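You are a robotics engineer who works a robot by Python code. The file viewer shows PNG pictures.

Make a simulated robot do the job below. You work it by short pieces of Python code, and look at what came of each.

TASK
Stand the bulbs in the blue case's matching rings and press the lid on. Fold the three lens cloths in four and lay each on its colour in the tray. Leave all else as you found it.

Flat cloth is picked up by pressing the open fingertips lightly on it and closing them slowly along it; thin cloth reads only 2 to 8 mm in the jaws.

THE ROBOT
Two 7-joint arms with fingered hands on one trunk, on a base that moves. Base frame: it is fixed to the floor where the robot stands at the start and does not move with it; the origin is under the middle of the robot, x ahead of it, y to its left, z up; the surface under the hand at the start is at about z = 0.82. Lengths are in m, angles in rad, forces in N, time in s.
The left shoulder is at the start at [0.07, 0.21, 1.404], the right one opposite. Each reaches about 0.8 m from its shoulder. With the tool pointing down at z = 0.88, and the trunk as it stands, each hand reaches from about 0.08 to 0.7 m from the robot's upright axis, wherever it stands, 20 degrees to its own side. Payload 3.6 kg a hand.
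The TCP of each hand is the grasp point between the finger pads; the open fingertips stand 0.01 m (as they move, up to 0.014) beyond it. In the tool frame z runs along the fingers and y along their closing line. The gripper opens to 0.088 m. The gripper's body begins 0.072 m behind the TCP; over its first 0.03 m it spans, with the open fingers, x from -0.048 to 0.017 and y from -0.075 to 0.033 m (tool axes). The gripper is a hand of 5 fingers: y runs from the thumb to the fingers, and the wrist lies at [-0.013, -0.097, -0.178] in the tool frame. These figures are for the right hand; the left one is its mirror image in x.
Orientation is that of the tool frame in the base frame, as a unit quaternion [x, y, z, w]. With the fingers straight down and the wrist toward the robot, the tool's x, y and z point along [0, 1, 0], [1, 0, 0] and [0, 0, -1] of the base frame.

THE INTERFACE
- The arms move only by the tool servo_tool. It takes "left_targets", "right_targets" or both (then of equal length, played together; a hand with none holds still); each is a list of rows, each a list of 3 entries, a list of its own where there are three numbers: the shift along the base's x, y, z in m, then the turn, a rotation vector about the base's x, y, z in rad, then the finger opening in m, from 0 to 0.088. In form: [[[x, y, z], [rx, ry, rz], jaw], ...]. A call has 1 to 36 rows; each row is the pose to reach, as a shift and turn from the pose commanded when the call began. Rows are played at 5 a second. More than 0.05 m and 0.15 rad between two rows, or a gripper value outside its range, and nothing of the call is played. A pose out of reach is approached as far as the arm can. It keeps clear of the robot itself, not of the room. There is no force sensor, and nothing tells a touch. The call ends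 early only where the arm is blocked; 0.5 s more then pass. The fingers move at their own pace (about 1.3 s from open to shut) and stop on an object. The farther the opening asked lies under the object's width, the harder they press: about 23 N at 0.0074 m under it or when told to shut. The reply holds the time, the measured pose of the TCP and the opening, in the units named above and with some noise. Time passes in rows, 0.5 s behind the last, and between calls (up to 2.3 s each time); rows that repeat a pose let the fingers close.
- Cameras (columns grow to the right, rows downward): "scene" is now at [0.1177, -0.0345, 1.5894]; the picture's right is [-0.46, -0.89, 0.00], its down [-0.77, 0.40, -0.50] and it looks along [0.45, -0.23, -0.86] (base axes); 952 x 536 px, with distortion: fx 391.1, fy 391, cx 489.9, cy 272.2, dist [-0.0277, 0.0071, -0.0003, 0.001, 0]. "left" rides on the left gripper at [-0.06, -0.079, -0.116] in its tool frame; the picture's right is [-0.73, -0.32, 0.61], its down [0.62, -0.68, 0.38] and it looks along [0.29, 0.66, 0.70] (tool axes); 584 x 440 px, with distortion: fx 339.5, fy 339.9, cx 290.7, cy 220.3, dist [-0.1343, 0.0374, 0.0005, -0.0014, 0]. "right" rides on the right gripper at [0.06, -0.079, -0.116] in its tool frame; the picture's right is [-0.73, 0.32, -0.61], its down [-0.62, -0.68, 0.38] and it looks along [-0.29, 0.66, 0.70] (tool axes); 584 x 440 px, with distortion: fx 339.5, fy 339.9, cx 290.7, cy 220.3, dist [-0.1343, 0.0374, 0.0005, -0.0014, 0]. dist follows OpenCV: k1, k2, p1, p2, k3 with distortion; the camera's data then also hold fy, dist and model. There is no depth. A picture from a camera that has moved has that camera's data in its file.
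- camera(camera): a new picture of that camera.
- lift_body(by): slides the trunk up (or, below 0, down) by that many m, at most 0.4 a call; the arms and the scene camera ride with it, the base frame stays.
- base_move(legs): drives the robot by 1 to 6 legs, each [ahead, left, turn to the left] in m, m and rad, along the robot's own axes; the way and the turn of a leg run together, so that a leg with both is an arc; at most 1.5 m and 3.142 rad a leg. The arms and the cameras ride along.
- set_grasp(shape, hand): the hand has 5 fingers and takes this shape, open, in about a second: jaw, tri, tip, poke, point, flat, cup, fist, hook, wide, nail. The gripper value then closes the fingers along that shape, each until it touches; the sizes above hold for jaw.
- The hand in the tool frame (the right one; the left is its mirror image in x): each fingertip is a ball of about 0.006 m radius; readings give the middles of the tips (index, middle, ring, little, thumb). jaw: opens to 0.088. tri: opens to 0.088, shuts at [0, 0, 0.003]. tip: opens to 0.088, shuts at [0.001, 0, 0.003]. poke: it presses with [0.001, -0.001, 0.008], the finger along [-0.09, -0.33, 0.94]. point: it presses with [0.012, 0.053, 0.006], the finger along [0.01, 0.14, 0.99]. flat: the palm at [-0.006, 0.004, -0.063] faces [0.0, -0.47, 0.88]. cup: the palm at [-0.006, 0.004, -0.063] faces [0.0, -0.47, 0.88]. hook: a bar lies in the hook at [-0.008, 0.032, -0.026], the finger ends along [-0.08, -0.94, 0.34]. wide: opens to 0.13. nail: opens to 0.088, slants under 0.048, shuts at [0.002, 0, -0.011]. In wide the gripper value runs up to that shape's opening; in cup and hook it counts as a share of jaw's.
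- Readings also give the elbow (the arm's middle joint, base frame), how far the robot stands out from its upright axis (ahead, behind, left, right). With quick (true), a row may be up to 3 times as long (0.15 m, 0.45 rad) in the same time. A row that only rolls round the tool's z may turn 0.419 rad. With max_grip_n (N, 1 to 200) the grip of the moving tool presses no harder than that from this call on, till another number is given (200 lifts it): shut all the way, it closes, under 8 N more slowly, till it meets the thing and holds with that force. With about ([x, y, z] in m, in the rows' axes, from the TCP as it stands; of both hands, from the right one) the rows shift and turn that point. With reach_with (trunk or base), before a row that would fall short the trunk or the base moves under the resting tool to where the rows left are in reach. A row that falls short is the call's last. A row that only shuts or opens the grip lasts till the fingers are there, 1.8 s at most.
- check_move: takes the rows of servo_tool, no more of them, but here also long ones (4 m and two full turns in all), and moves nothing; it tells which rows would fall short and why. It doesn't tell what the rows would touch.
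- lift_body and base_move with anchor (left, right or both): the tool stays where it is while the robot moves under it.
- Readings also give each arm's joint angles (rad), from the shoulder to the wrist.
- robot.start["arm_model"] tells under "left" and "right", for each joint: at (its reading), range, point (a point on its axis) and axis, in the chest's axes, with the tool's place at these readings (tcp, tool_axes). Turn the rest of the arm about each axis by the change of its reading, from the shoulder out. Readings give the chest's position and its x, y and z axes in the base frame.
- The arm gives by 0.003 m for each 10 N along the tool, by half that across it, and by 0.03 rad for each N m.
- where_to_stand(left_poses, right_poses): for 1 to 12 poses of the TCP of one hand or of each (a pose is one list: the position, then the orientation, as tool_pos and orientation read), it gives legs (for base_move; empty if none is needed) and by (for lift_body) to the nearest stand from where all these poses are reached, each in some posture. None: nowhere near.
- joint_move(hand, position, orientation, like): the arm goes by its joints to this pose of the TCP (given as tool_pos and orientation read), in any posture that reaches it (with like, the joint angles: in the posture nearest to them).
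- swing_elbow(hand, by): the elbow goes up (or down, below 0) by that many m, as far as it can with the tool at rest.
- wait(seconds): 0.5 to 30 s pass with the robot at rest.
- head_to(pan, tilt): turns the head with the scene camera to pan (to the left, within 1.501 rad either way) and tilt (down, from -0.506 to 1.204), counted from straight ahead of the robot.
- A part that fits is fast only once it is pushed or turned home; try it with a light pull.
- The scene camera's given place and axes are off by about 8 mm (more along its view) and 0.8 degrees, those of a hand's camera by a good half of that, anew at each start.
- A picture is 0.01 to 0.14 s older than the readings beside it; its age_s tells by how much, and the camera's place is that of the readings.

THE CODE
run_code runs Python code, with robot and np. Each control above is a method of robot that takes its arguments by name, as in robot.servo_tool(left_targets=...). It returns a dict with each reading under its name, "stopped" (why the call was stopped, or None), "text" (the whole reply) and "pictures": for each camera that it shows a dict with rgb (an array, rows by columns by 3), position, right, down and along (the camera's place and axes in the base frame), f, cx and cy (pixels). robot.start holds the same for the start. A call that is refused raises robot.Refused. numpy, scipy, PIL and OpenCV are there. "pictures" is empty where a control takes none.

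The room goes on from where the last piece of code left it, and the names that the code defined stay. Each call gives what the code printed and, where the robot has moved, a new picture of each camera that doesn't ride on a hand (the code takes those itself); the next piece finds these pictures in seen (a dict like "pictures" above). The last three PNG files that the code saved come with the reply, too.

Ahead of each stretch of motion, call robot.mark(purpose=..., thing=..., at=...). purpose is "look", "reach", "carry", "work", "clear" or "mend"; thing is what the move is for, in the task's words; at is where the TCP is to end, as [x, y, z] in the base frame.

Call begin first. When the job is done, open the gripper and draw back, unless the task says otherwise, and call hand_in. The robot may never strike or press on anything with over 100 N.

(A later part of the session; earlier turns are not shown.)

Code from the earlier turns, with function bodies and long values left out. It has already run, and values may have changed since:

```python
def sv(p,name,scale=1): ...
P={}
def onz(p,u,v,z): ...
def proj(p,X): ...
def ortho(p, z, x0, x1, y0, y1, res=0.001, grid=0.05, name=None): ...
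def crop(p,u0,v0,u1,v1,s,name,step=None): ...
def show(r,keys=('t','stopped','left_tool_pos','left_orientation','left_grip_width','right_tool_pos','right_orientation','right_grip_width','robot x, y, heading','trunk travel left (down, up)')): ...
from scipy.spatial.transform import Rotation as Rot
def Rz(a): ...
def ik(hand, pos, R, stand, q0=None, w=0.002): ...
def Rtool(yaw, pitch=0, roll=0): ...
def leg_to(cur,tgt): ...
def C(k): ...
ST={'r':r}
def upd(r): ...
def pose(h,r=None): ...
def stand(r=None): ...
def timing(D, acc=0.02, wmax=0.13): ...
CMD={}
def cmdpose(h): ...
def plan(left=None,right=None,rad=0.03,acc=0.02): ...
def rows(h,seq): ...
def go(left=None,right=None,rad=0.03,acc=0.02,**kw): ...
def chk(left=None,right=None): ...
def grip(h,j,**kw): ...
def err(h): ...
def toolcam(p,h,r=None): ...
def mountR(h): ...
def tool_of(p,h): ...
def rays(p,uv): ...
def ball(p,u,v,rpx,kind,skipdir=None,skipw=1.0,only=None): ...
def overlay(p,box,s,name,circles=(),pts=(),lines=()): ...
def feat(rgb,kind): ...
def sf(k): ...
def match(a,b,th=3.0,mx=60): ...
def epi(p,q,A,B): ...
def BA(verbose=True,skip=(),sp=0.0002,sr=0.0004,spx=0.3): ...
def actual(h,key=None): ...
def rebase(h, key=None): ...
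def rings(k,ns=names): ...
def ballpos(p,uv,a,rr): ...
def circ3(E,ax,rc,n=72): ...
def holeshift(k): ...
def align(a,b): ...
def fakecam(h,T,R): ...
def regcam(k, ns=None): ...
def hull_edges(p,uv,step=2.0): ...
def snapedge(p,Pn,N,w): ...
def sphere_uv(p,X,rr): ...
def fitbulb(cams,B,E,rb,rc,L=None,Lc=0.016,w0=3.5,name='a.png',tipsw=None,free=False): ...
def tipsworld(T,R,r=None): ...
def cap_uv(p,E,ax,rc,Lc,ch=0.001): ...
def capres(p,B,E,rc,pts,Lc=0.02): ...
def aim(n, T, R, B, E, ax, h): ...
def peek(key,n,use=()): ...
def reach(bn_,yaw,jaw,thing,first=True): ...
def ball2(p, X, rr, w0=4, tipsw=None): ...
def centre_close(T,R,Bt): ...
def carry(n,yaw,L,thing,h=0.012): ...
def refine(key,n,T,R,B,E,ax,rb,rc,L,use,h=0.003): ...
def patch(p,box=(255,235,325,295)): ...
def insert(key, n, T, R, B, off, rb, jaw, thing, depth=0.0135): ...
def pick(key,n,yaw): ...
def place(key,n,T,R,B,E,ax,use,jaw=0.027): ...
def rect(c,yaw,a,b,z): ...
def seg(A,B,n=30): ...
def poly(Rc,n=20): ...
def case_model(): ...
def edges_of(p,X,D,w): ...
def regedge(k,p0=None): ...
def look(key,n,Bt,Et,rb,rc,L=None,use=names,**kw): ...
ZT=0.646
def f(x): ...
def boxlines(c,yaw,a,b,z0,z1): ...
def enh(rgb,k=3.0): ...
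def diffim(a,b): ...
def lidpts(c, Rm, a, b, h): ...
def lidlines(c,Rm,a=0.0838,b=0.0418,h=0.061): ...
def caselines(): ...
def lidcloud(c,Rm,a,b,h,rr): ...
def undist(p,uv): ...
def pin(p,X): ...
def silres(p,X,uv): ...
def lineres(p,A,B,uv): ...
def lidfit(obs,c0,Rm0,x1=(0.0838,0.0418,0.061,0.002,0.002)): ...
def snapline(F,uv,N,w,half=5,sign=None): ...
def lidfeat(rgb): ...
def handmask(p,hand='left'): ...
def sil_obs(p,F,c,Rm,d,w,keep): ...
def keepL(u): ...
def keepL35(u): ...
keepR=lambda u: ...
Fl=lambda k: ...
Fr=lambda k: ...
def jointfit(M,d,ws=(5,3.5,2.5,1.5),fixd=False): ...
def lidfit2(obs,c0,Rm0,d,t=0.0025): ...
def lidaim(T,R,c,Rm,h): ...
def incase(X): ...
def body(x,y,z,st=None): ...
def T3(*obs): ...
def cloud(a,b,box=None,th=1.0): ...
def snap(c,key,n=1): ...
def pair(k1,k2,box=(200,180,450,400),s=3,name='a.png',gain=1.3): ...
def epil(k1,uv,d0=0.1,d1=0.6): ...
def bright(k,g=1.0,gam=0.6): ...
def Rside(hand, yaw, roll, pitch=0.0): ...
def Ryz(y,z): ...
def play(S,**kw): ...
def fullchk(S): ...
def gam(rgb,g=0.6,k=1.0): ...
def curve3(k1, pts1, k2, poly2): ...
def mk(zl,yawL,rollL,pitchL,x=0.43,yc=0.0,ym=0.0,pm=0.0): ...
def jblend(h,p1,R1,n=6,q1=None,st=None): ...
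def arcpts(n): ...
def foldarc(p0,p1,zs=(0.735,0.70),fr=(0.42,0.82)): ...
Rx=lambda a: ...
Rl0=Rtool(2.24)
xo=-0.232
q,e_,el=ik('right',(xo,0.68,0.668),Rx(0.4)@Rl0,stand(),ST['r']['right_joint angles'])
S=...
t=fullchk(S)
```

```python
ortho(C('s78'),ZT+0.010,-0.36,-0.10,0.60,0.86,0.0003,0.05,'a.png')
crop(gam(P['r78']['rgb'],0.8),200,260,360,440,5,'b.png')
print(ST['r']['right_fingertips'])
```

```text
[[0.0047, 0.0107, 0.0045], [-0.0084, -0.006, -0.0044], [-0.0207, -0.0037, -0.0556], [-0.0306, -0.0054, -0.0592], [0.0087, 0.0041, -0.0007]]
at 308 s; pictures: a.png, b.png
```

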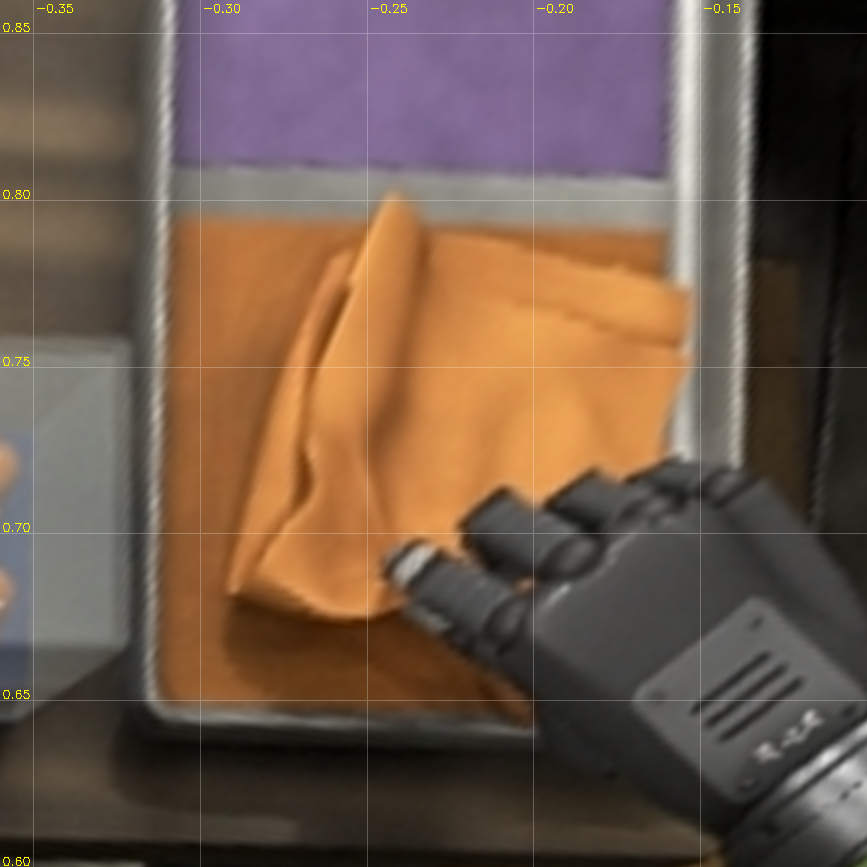

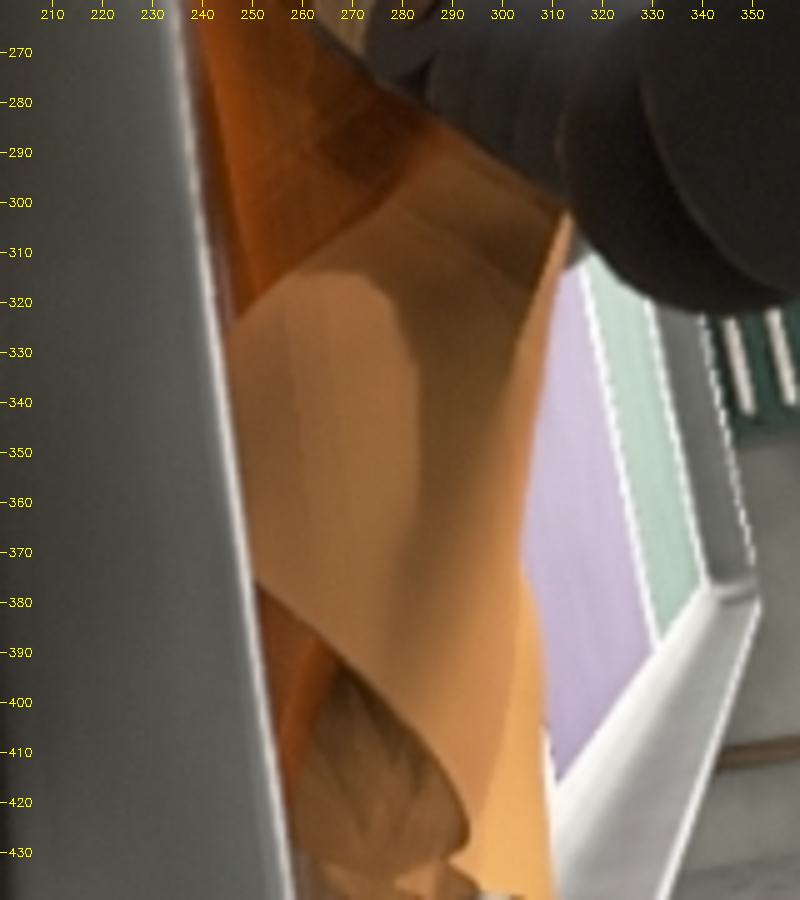

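```python
Rf=Rz(0.25)@Rx(0.65)@Rtool(2.5);pf=np.array([-0.238,0.678,0.673])
S=plan(right=[(pf,Rf,0.0,0.008)],acc=0.01);t=fullchk(S);print(t)
if t.startswith('every'):
    play(S)
    robot.mark(purpose='clear',thing='orange lens cloth',at=[-0.22,0.63,0.78])
    grip('right',0.035)
    snap('right','r79');sv(gam(P['r79']['rgb'],0.8),'c.png',1.6)
    r=go(right=[(pf-0.025*Rf[:,2]+[0,0,0.008],Rf,0.04,0.012),((-0.20,0.62,0.78),Rz(0.1)@Rx(0.3)@Rtool(2.4),0.04,0.035)],acc=0.012);show(r)
    snap('right','r80');snap('scene','s80')
    ortho(C('s80'),ZT+0.012,-0.36,-0.10,0.60,0.86,0.0003,0.05,'a.png');sv(gam(P['r80']['rgb'],0.8),'b.png',1.6)
```

```text
every row is in reach
{'t': 314.2, 'stopped': None, 'left_tool_pos': [-0.948, 0.8217, 0.7588], 'left_orientation': [0.725, 0.689, -0.002, 0.0], 'left_grip_width': 0.0433, 'right_tool_pos': [-0.201, 0.6222, 0.7786], 'right_orientation': [-0.441, 0.885, 0.137, 0.055], 'right_grip_width': 0.04, 'robot x, y, heading': [-0.6813, 0.3029, 1.561], 'trunk travel left (down, up)': [-0.65, 0.29]}
at 314 s; pictures: scene, c.png, a.png, b.png
```

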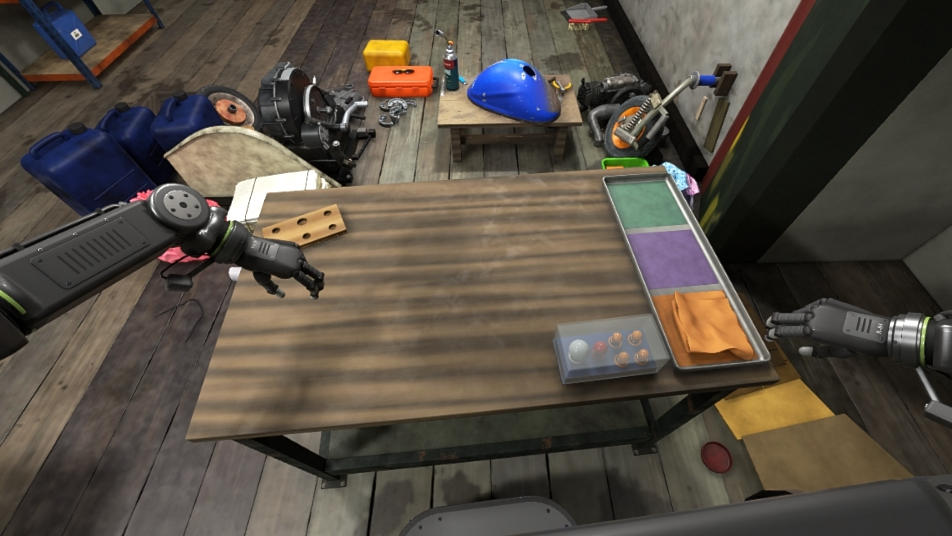

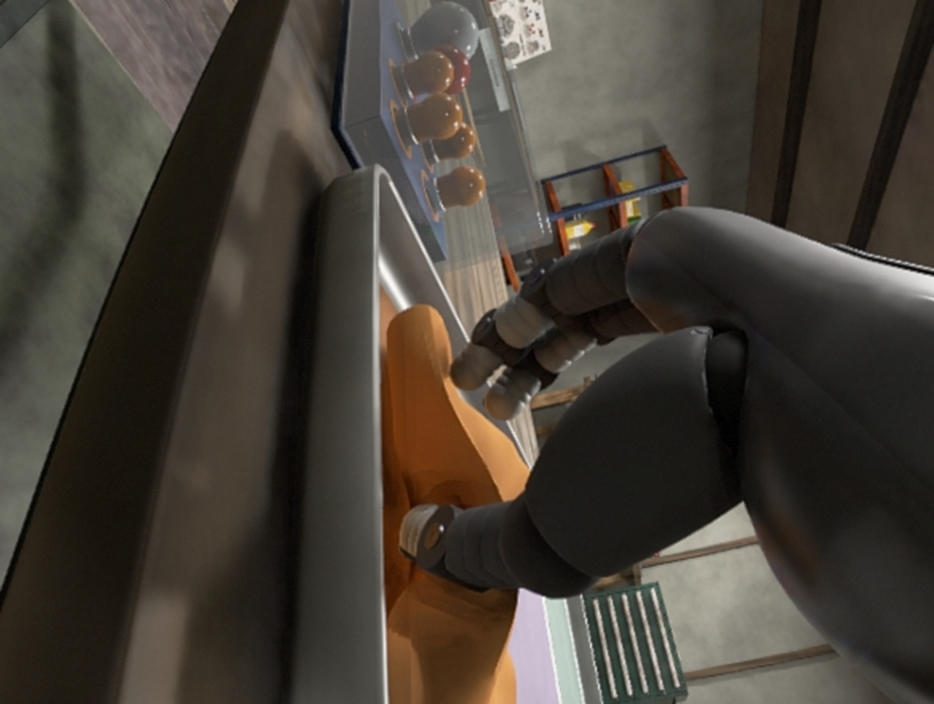

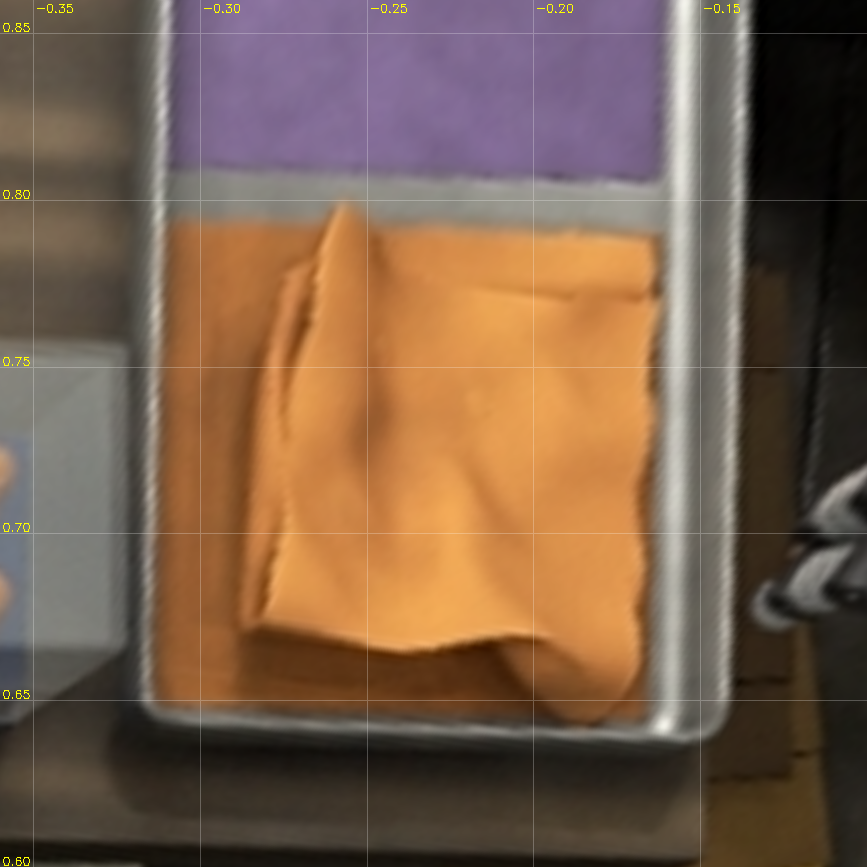

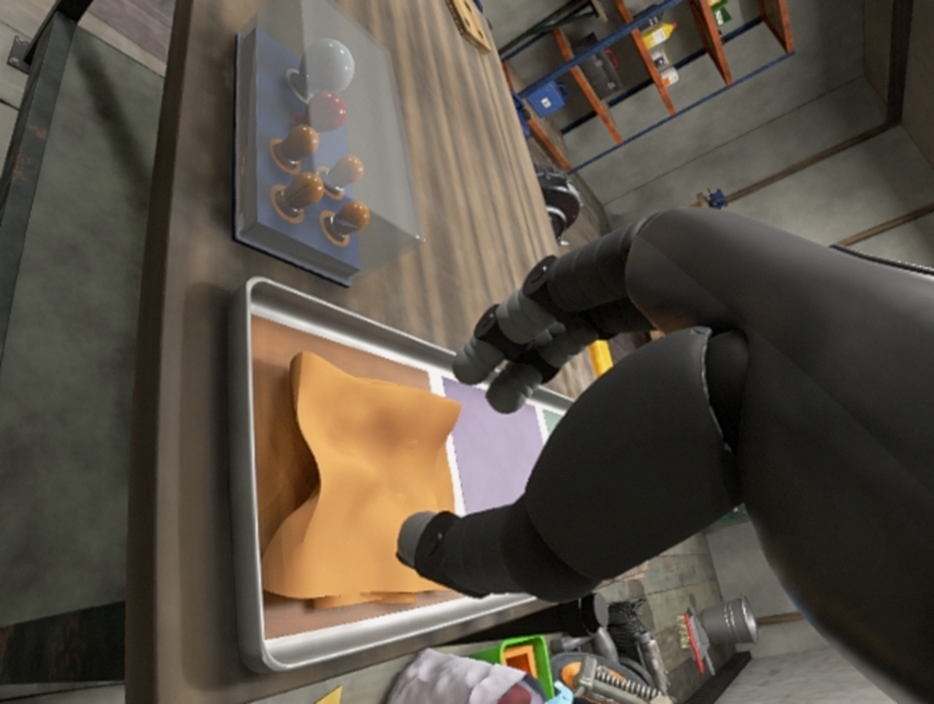

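```python
crop(gam(P['s80']['rgb'],0.9),650,275,780,375,8,'a.png');crop(gam(P['r80']['rgb'],0.9),140,200,320,400,5,'b.png')
print(T3(('r80',288,253),('s80',675,292)),T3(('r80',187,221),('s80',686,350)))
curve3('r80',[(186,250),(192,280),(200,298),(192,312),(175,328)],'s80',[(686,350),(700,352),(712,353),(725,349),(733,350),(740,357),(750,360)])
```

```text
(array([-0.2674,  0.7887,  0.674 ]), np.float64(1.2)) (array([-0.2863,  0.6769,  0.655 ]), np.float64(0.2))
(186, 250) [-0.2544  0.661   0.6689] [710. 353.] 0.0
(192, 280) [-0.2245  0.6438  0.6919] [737. 354.] 0.0
(200, 298) [-0.2163  0.6601  0.6795] [733. 350.] 2.0
(192, 312) [-0.2093  0.6623  0.6674] [733. 350.] 0.7
(175, 328) [-0.2001  0.6527  0.6597] [739. 356.] 0.0
at 314 s; pictures: a.png, b.png
```

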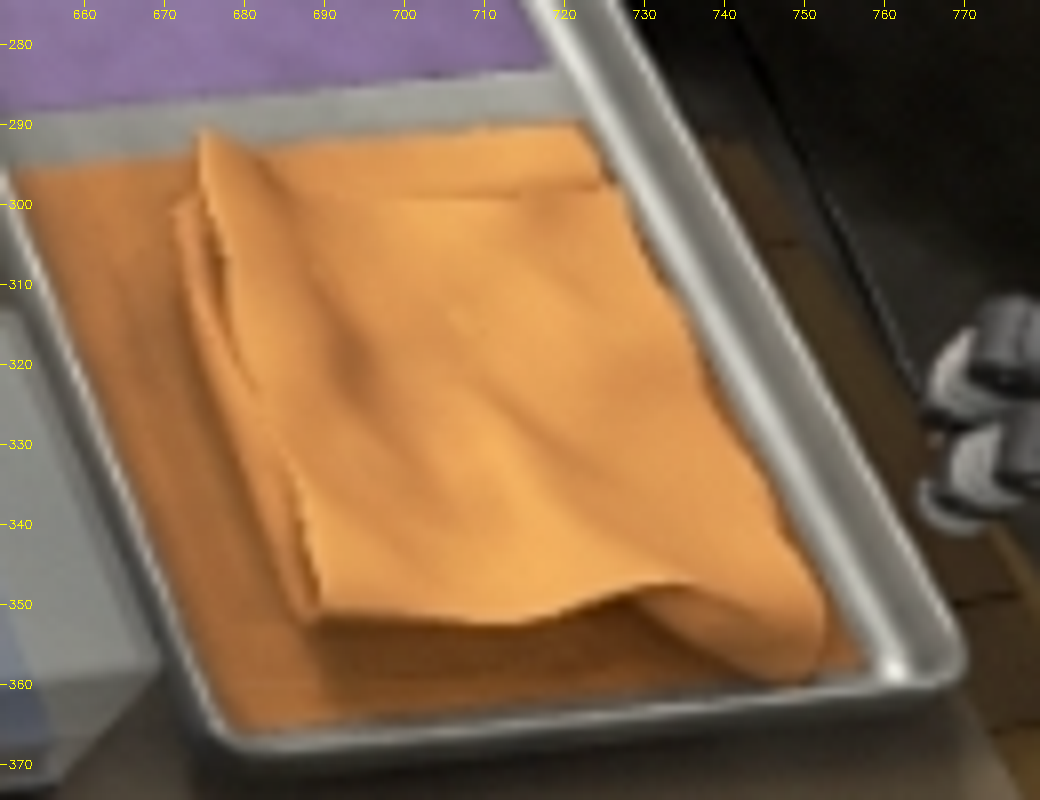

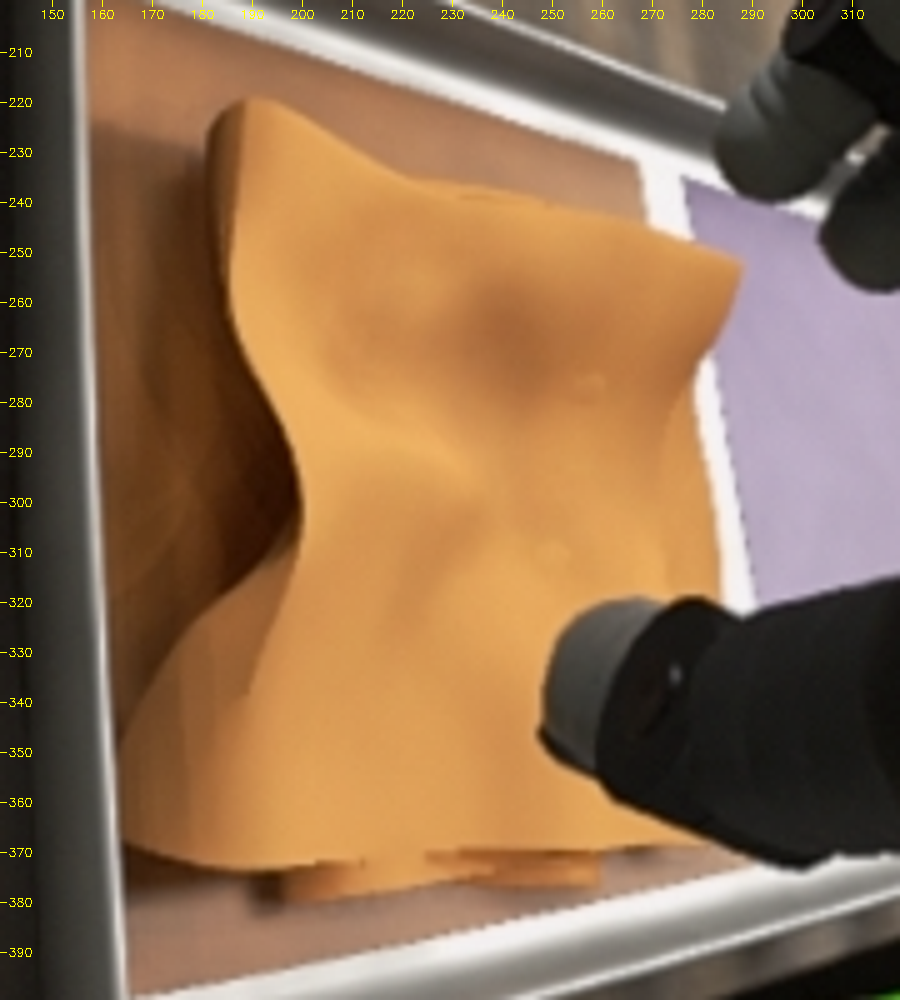

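```python
print('B top',onz(C('s80'),726,298,0.658).round(3),'C',onz(C('s80'),722,290,0.655).round(3))
for uv in ((259,377),(235,377),(197,378),(280,369),(165,368)): print(uv,onz(C('r80'),*uv,0.652).round(3),onz(C('r80'),*uv,0.66).round(3))
ortho(C('r80'),ZT+0.008,-0.36,-0.10,0.60,0.86,0.0003,0.05,'a.png')
```

```text
B top [-0.164  0.77   0.658] C [-0.161  0.79   0.655]
(259, 377) [-0.155  0.741  0.652] [-0.156  0.731  0.66 ]
(235, 377) [-0.16   0.712  0.652] [-0.16   0.703  0.66 ]
(197, 378) [-0.165  0.673  0.652] [-0.165  0.667  0.66 ]
(280, 369) [-0.157  0.772  0.652] [-0.158  0.761  0.66 ]
(165, 368) [-0.175  0.647  0.652] [-0.175  0.642  0.66 ]
at 314 s; pictures: a.png
```

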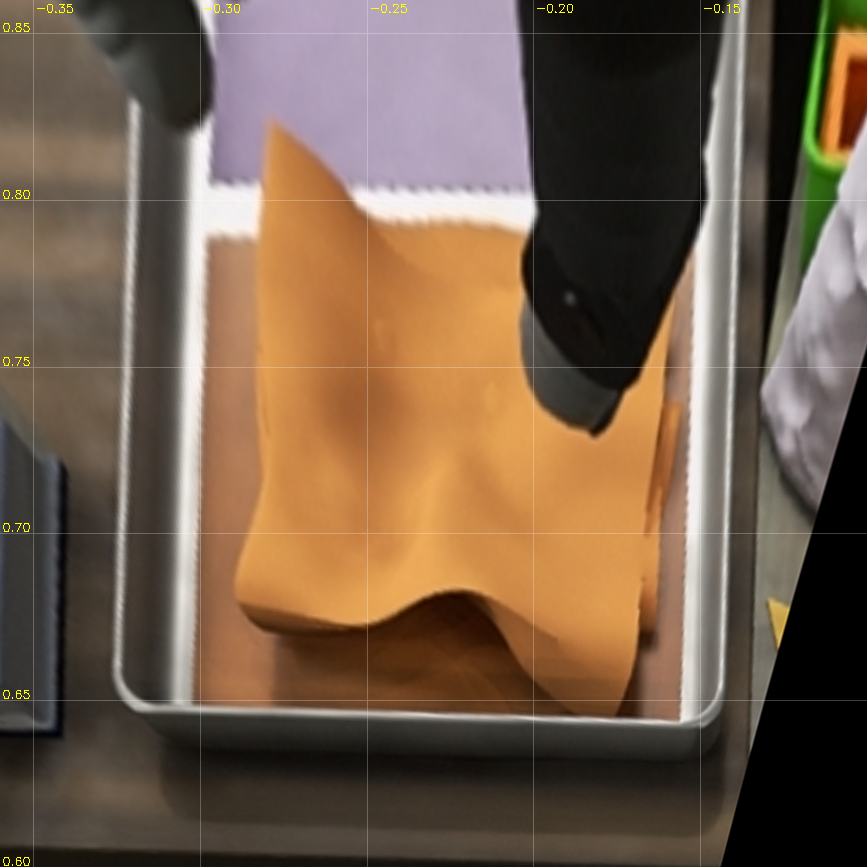

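```python
crop(gam(P['s64']['rgb'],0.9),535,215,630,305,10,'a.png')
crop(gam(P['l59']['rgb'],0.9),300,230,440,350,7,'b.png')
print([k for k in P if k[0]=='r'],[k for k in P if k[0]=='l'])
G=np.array([[0.62,-0.19,0.83]])
for k in P:
    if k[0] in 'lr' and k[1:].isdigit() and 45<=int(k[1:])<=64:
        p=C(k);d=G[0]-p['position']
        if d@np.array(p['along'])>0: print(k,proj(p,G).round(0),np.linalg.norm(d).round(2),np.round(p['position'],2))
```

```text
['r6', 'r7', 'r14', 'r15', 'r16', 'r17', 'r20', 'r21', 'r22', 'r22b', 'r24', 'r25', 'r25i', 'r25ib', 'r27', 'r28', 'r28i', 'r28ib', 'r30', 'r31', 'r31i', 'r31ib', 'r33', 'r34', 'r34i', 'r34ib', 'r35', 'r38', 'r39', 'r40', 'r41', 'r42', 'r43', 'r45', 'r52', 'r53', 'r54', 'r55', 'r56', 'r57', 'r58', 'r59', 'r60', 'r64', 'r65', 'r66', 'r67', 'r68', 'rtmp', 'r71', 'r72', 'r73', 'r74', 'r75', 'r76', 'r77', 'r78', 'r79', 'r80'] ['l6', 'l7', 'ltest', 'l8', 'l9', 'l10', 'l11', 'l12', 'l13', 'l14', 'l15', 'l16', 'l17', 'l18', 'l19', 'l20', 'l21', 'l22', 'l22b', 'l23', 'l23b', 'l24', 'l25', 'l25i', 'l25ib', 'l26', 'l26b', 'l27', 'l28', 'l28i', 'l28ib', 'l29', 'l29b', 'l30', 'l31', 'l31i', 'l31ib', 'l32', 'l32b', 'l33', 'l34', 'l34i', 'l34ib', 'l35', 'l36', 'l37', 'l38', 'l39', 'l40', 'l41', 'l42', 'l43', 'l45', 'l46', 'l47', 'l48', 'l49', 'ltmp', 'l50', 'l51', 'l52', 'l53', 'l54', 'l55', 'l58', 'l59', 'l60', 'l61', 'l62', 'l63', 'l64', 'l65', 'l66', 'l67', 'l68', 'l69', 'l70', 'l71', 'l72', 'l74', 'l75', 'l76', 'l77']
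l45 [[578. -56.]] 0.65 [0.36 0.32 1.13]
r45 [[264. 269.]] 0.41 [ 0.34 -0.12  1.11]
l46 [[301. -23.]] 0.47 [0.45 0.22 0.99]
l47 [[284. -52.]] 0.46 [0.45 0.22 0.95]
l48 [[285. -52.]] 0.46 [0.45 0.22 0.95]
l49 [[306. -15.]] 0.48 [0.45 0.22 1.  ]
l50 [[ 737. -480.]] 0.41 [0.42 0.15 0.95]
l51 [[ 740. -482.]] 0.41 [0.42 0.15 0.95]
l52 [[513. 313.]] 0.64 [0.37 0.24 1.24]
r52 [[265. 269.]] 0.41 [ 0.34 -0.12  1.11]
l53 [[513. 313.]] 0.64 [0.37 0.24 1.24]
r53 [[344. 702.]] 0.37 [ 0.32 -0.13  1.03]
l54 [[513. 313.]] 0.64 [0.37 0.24 1.24]
r54 [[829. 484.]] 0.47 [ 0.46 -0.07  1.25]
r55 [[ 8.5416e+09 -1.0826e+09]] 0.39 [ 0.58 -0.06  1.2 ]
l55 [[512. 313.]] 0.64 [0.37 0.24 1.24]
l58 [[512. 313.]] 0.64 [0.37 0.24 1.24]
l59 [[418. 274.]] 0.71 [0.4  0.39 1.19]
r59 [[578. 432.]] 0.6 [0.43 0.04 1.35]
l60 [[418. 275.]] 0.71 [0.4  0.39 1.19]
r60 [[255. 840.]] 0.59 [0.48 0.02 1.36]
l61 [[341. 358.]] 0.57 [0.43 0.26 1.11]
l62 [[327. 359.]] 0.53 [0.43 0.22 1.11]
l63 [[326. 360.]] 0.53 [0.43 0.22 1.11]
l64 [[528. 152.]] 0.63 [0.38 0.18 1.27]
r64 [[ 46. 975.]] 0.47 [ 0.4  -0.11  1.23]
at 314 s; pictures: a.png, b.png
```

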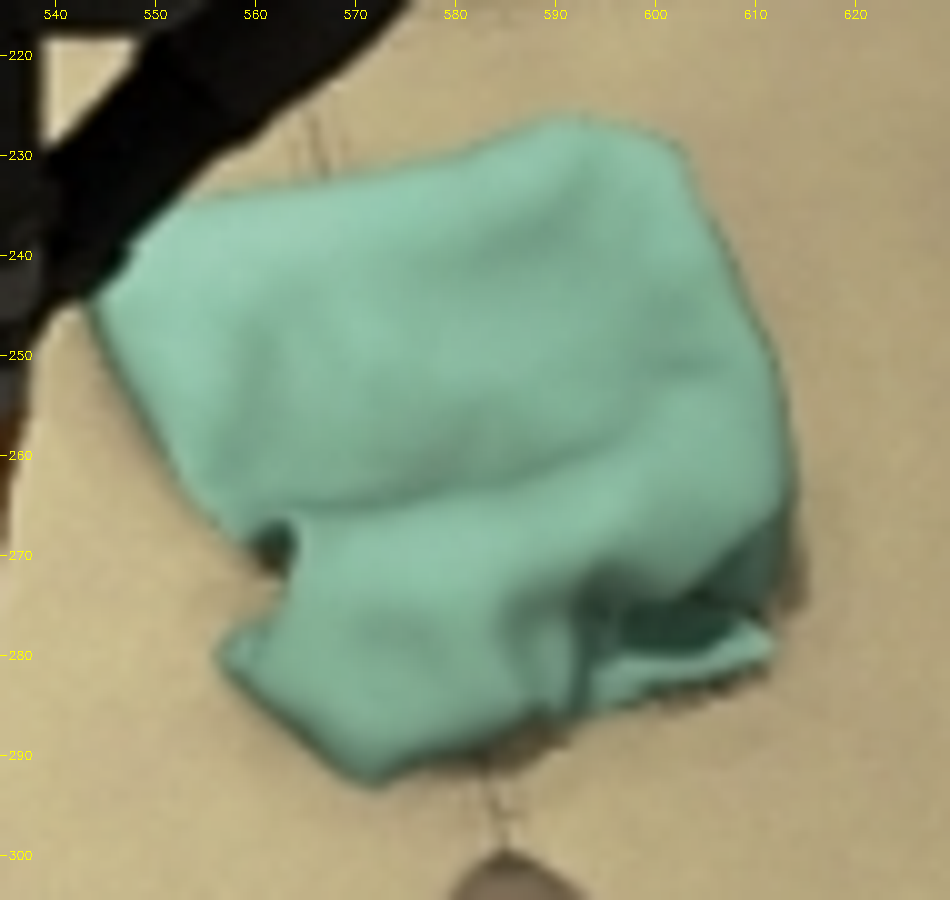

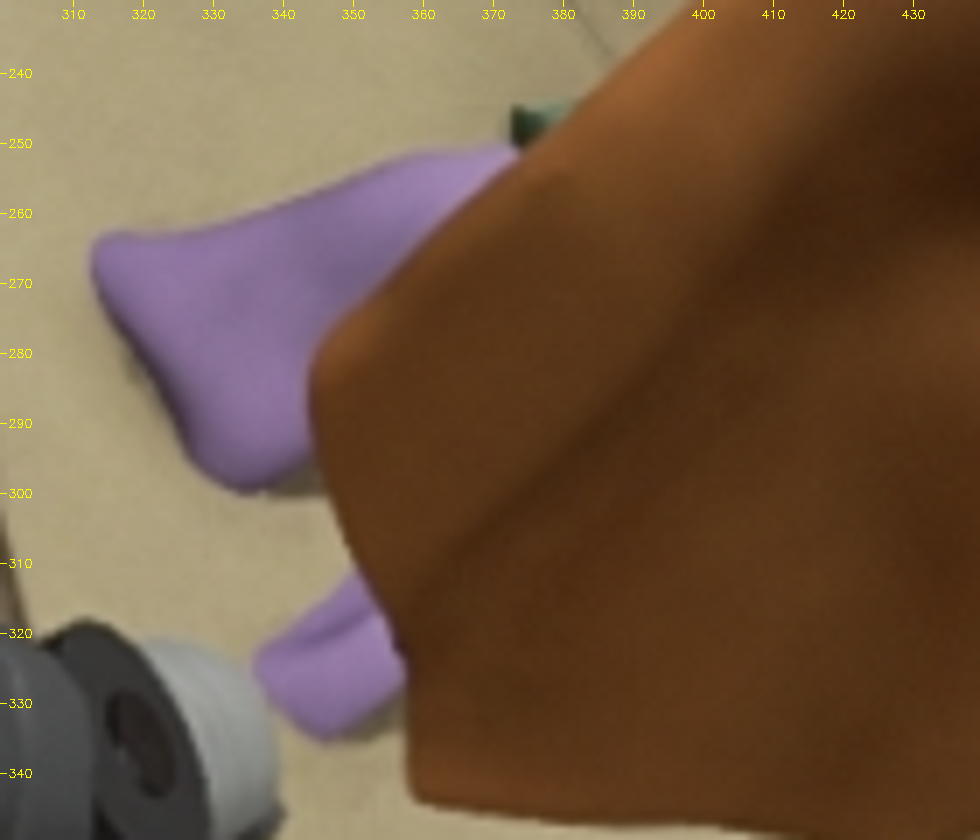

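```python
hd=stand()[2]
def travel(zr=0.79,zl=0.82):
    hd=stand()[2]
    return dict(left=[(body(0.41,0.14,zl),Rtool(hd-0.7,0.2),0.04)],right=[(body(0.42,-0.27,zr),Rtool(hd+0.1,0.1),0.04)])
robot.mark(purpose='reach',thing='green lens cloth',at=[0.43,-0.18,1.0])
S=plan(**travel());t=fullchk(S);print(t)
if t.startswith('every'):
    r=play(S);print(r['stands out'],r['left_joint angles'],r['right_joint angles'])
    r=upd(robot.lift_body(by=0.21));CMD.clear()
    cur=stand()[:3];w1=(-0.47,0.13,0.5);w2=(0.027,0.135,-0.08)
    if r['stands out'][3]<0.585:
        r=upd(robot.base_move(legs=[leg_to(cur,w1),leg_to(w1,w2)]));CMD.clear();show(r);print(r['stands out'],r['chest position'])
        for c,k in (('scene','s81'),('left','l81'),('right','r81')): snap(c,k)
        sv(P['l81'],'b.png',1.6);sv(P['r81'],'c.png',1.6)
```

```text
every row is in reach
[0.475, 0.267, 0.549, 0.573] [1.018, 1.211, -1.527, 2.36, 0.506, -0.691, 0.819] [0.801, 1.381, -1.368, 2.306, 0.337, -0.887, 1.253]
{'t': 325.8, 'stopped': None, 'left_tool_pos': [0.4364, 0.2471, 1.0302], 'left_orientation': [0.918, 0.384, 0.036, 0.091], 'left_grip_width': 0.0404, 'right_tool_pos': [0.4174, -0.1619, 0.9993], 'right_orientation': [0.698, 0.715, 0.035, 0.034], 'right_grip_width': 0.0401, 'robot x, y, heading': [0.0194, 0.136, -0.083], 'trunk travel left (down, up)': [-0.861, 0.079]}
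[0.474, 0.267, 0.551, 0.573] [0.0205, 0.1371, 1.3249]
at 326 s; pictures: scene, b.png, c.png
```

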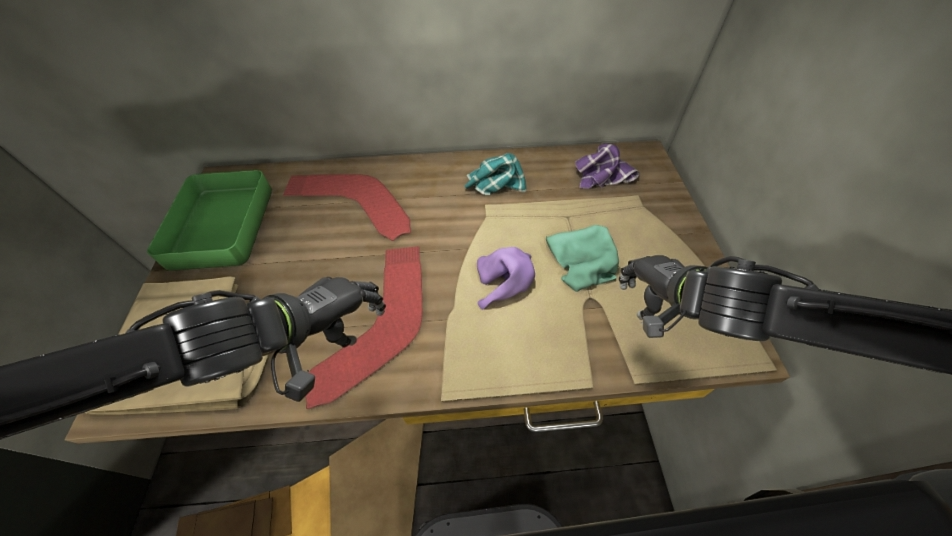

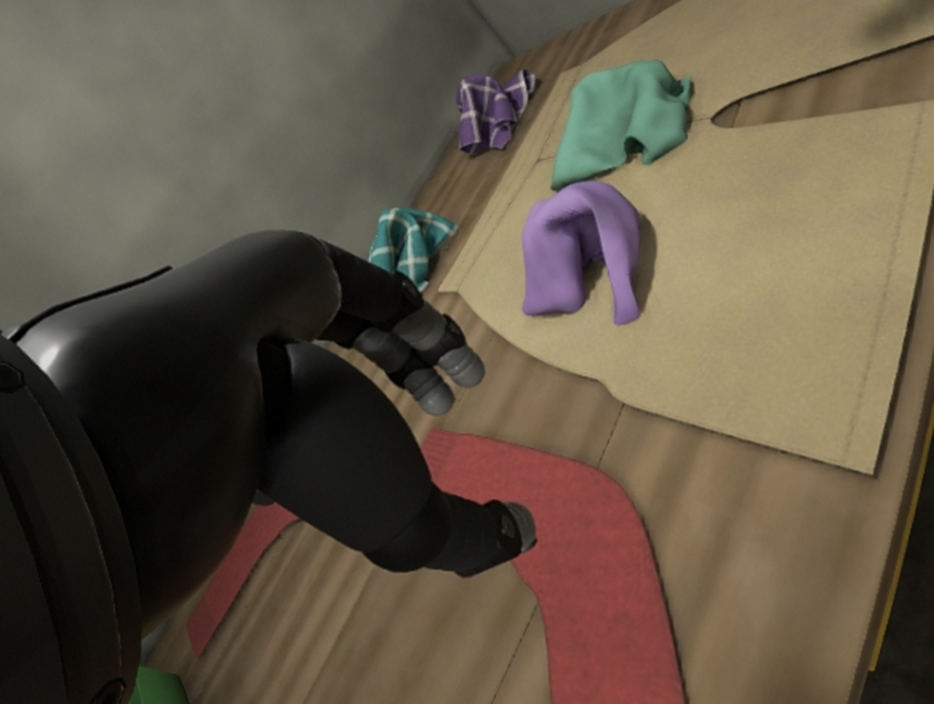

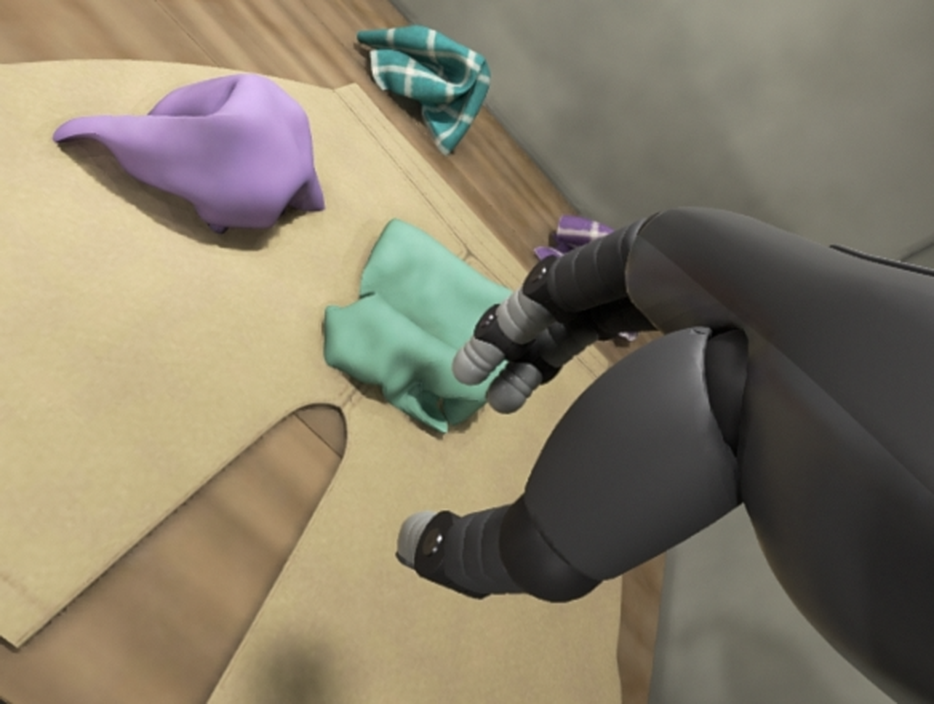

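```python
crop(P['r81'],190,125,330,285,6,'a.png');crop(gam(P['l81']['rgb'],0.8),335,25,445,130,9,'b.png');crop(P['s81'],540,218,630,300,11,'c.png')
```

```text
at 326 s; pictures: a.png, b.png, c.png
```

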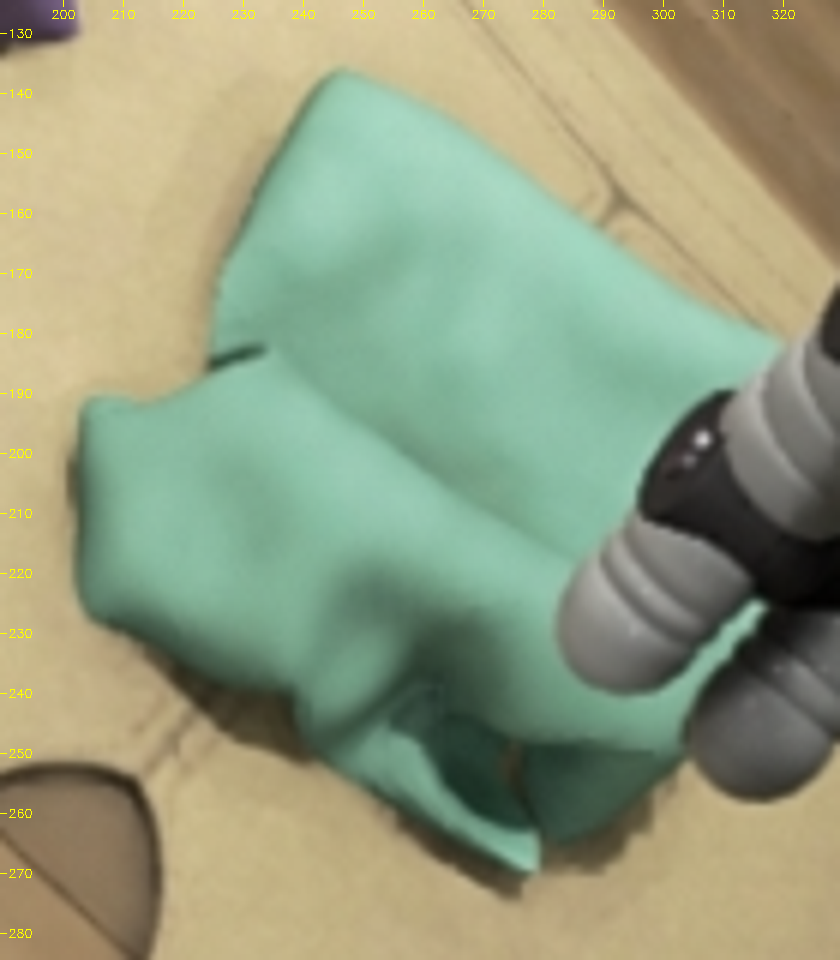

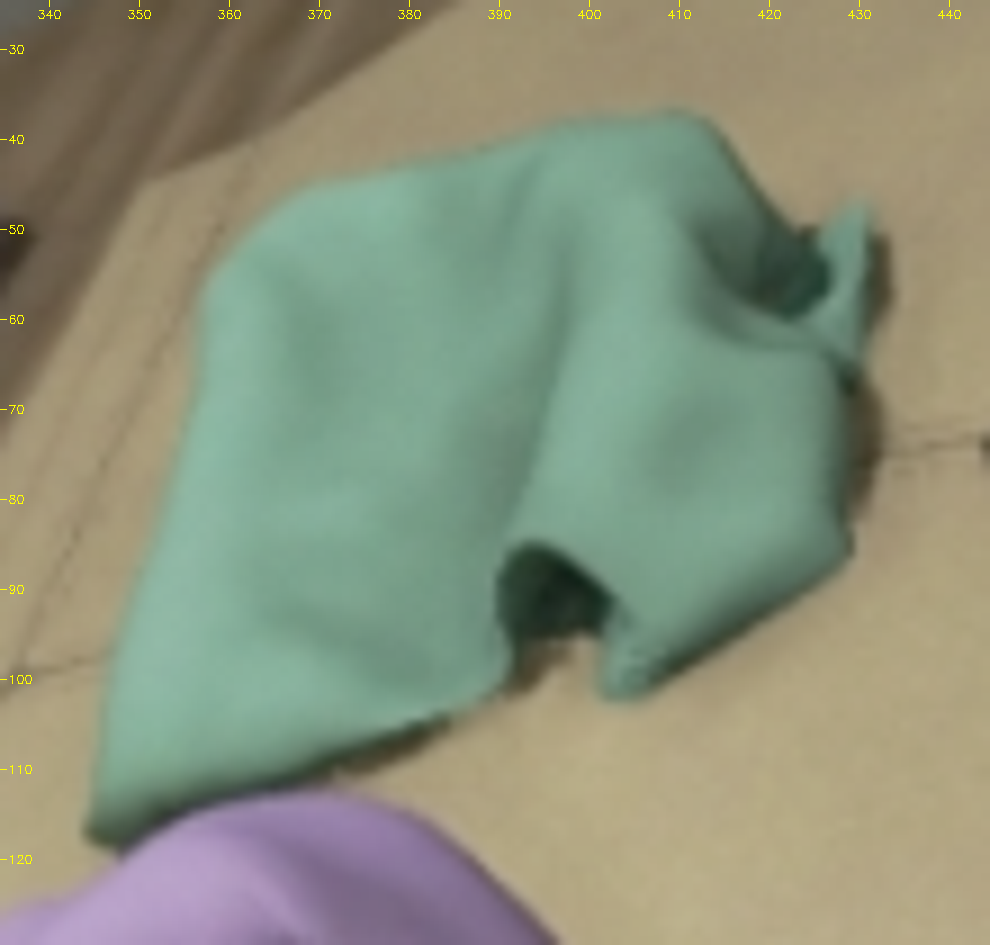

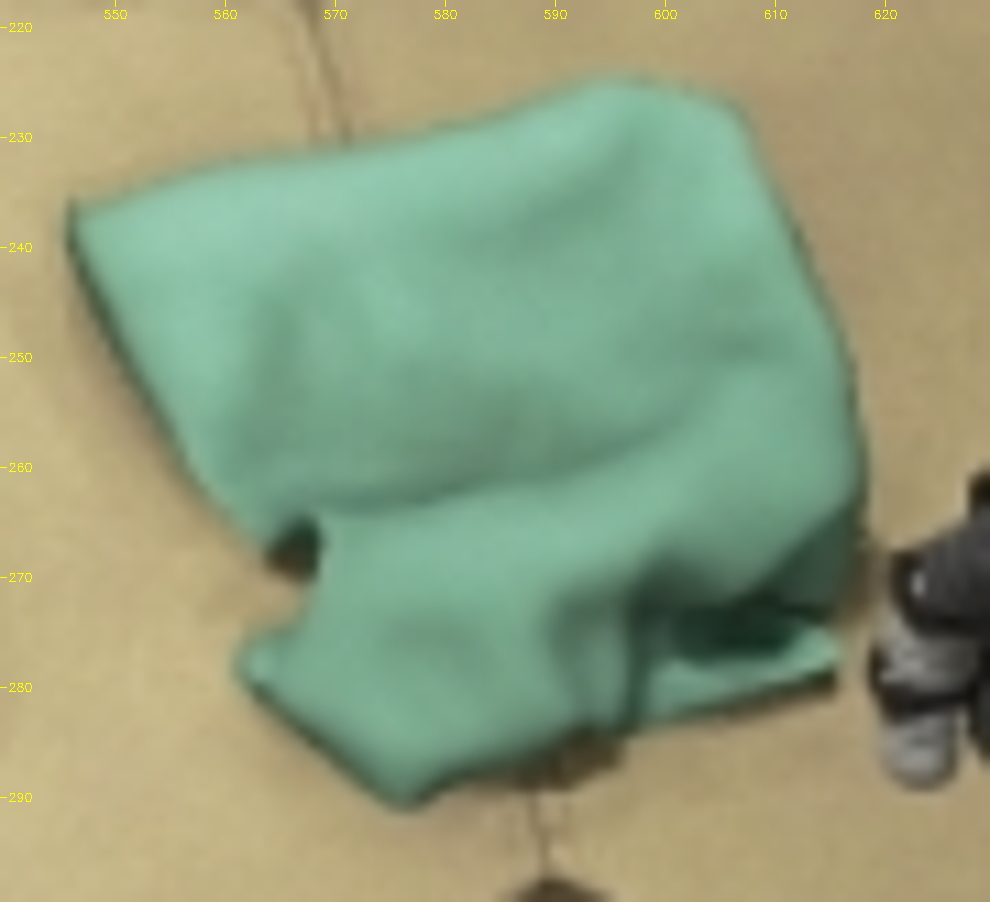

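```python
print(T3(('r81',279,269),('l81',430,47),('s81',615,278)))
print(T3(('r81',278,262),('l81',426,50),('s81',612,274)))
print(T3(('r81',243,249),('l81',429,66),('s81',598,283)))
print(T3(('r81',262,250),('l81',424,59),('s81',602,276)))
print(T3(('r81',246,136),('l81',345,116),('s81',547,237)))
Rg=Rtool(-0.05,0.0)
robot.mark(purpose='reach',thing='green lens cloth',at=[0.562,-0.226,0.83])
S=plan(right=[((0.53,-0.225,0.93),Rg,0.035),((0.548,-0.235,0.885),Rg,0.035,0.025)]);t=fullchk(S);print(t)
if t.startswith('every'):
    r=play(S);print(r['stands out'])
    snap('right','r82');crop(P['r82'],130,170,330,370,5,'a.png');print(tool_of(P['r82'],'right')[0])
```

```text
(array([ 0.5619, -0.2332,  0.8343]), np.float64(1.7))
(array([ 0.5704, -0.2299,  0.834 ]), np.float64(1.3))
(array([ 0.5587, -0.1918,  0.8277]), np.float64(1.7))
(array([ 0.5697, -0.2071,  0.8333]), np.float64(1.4))
(array([ 0.6972, -0.1173,  0.837 ]), np.float64(1.9))
every row is in reach
[0.612, 0.267, 0.55, 0.514]
[ 0.5516 -0.2347  0.8841]
at 328 s; pictures: scene, a.png
```

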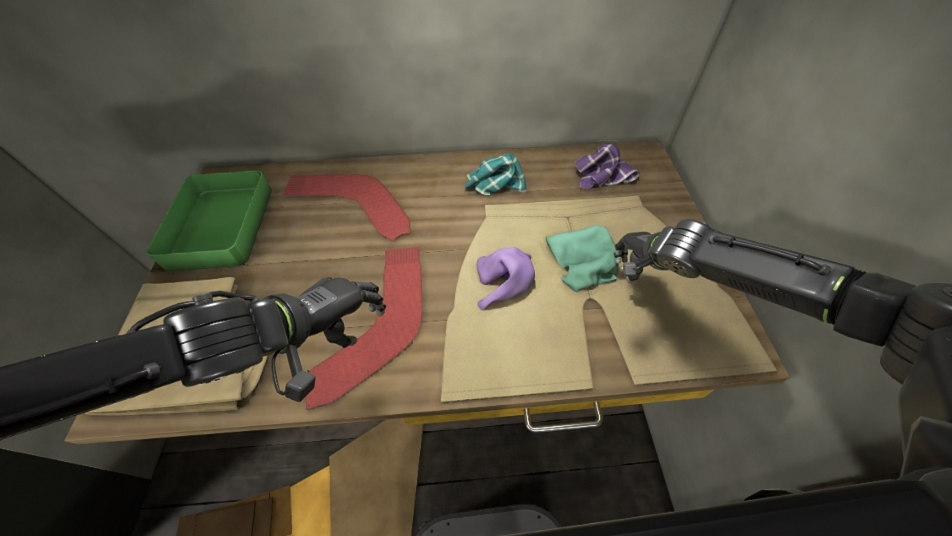

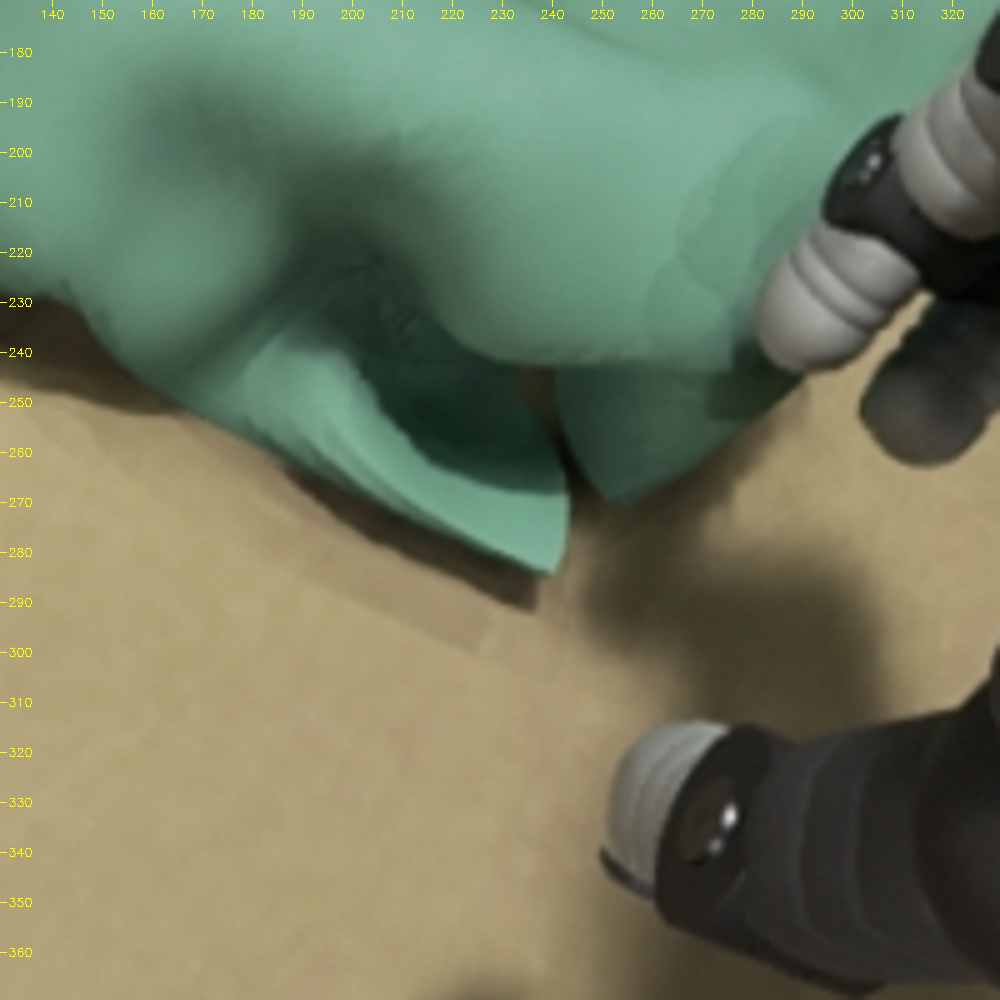

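```python
print('tip',T3(('r82',240,284),('r81',279,269),('s81',615,278),('l81',430,47)),T3(('r82',240,284),('r81',279,269)))
print('hem2',T3(('r82',234,245),('r81',274,250)),T3(('r82',243,266),('r81',279,261)))
print('fold',T3(('r82',252,270),('r81',283,264)))
print('overhang',T3(('r82',240,242),('r81',277,248)))
print('shorts crotch',T3(('s81',589.5,297.5),('l81',445,74)))
print(T3(('r82',170,249),('r81',244,250)))
for z in (0.822,): ortho(C('r82'),0.828,0.52,0.64,-0.28,-0.16,0.00015,0.02,'a.png')
```

```text
tip (array([ 0.5619, -0.2328,  0.8346]), np.float64(1.8)) (array([ 0.5593, -0.231 ,  0.8402]), np.float64(1.2))
hem2 (array([ 0.5795, -0.2188,  0.8363]), np.float64(0.2)) (array([ 0.5716, -0.2293,  0.8365]), np.float64(0.7))
fold (array([ 0.5746, -0.2365,  0.8337]), np.float64(0.9))
overhang (array([ 0.5809, -0.2197,  0.8403]), np.float64(0.2))
shorts crotch (array([ 0.5313, -0.168 ,  0.8199]), np.float64(0.7))
(array([ 0.5611, -0.1917,  0.8254]), np.float64(0.1))
at 328 s; pictures: a.png
```

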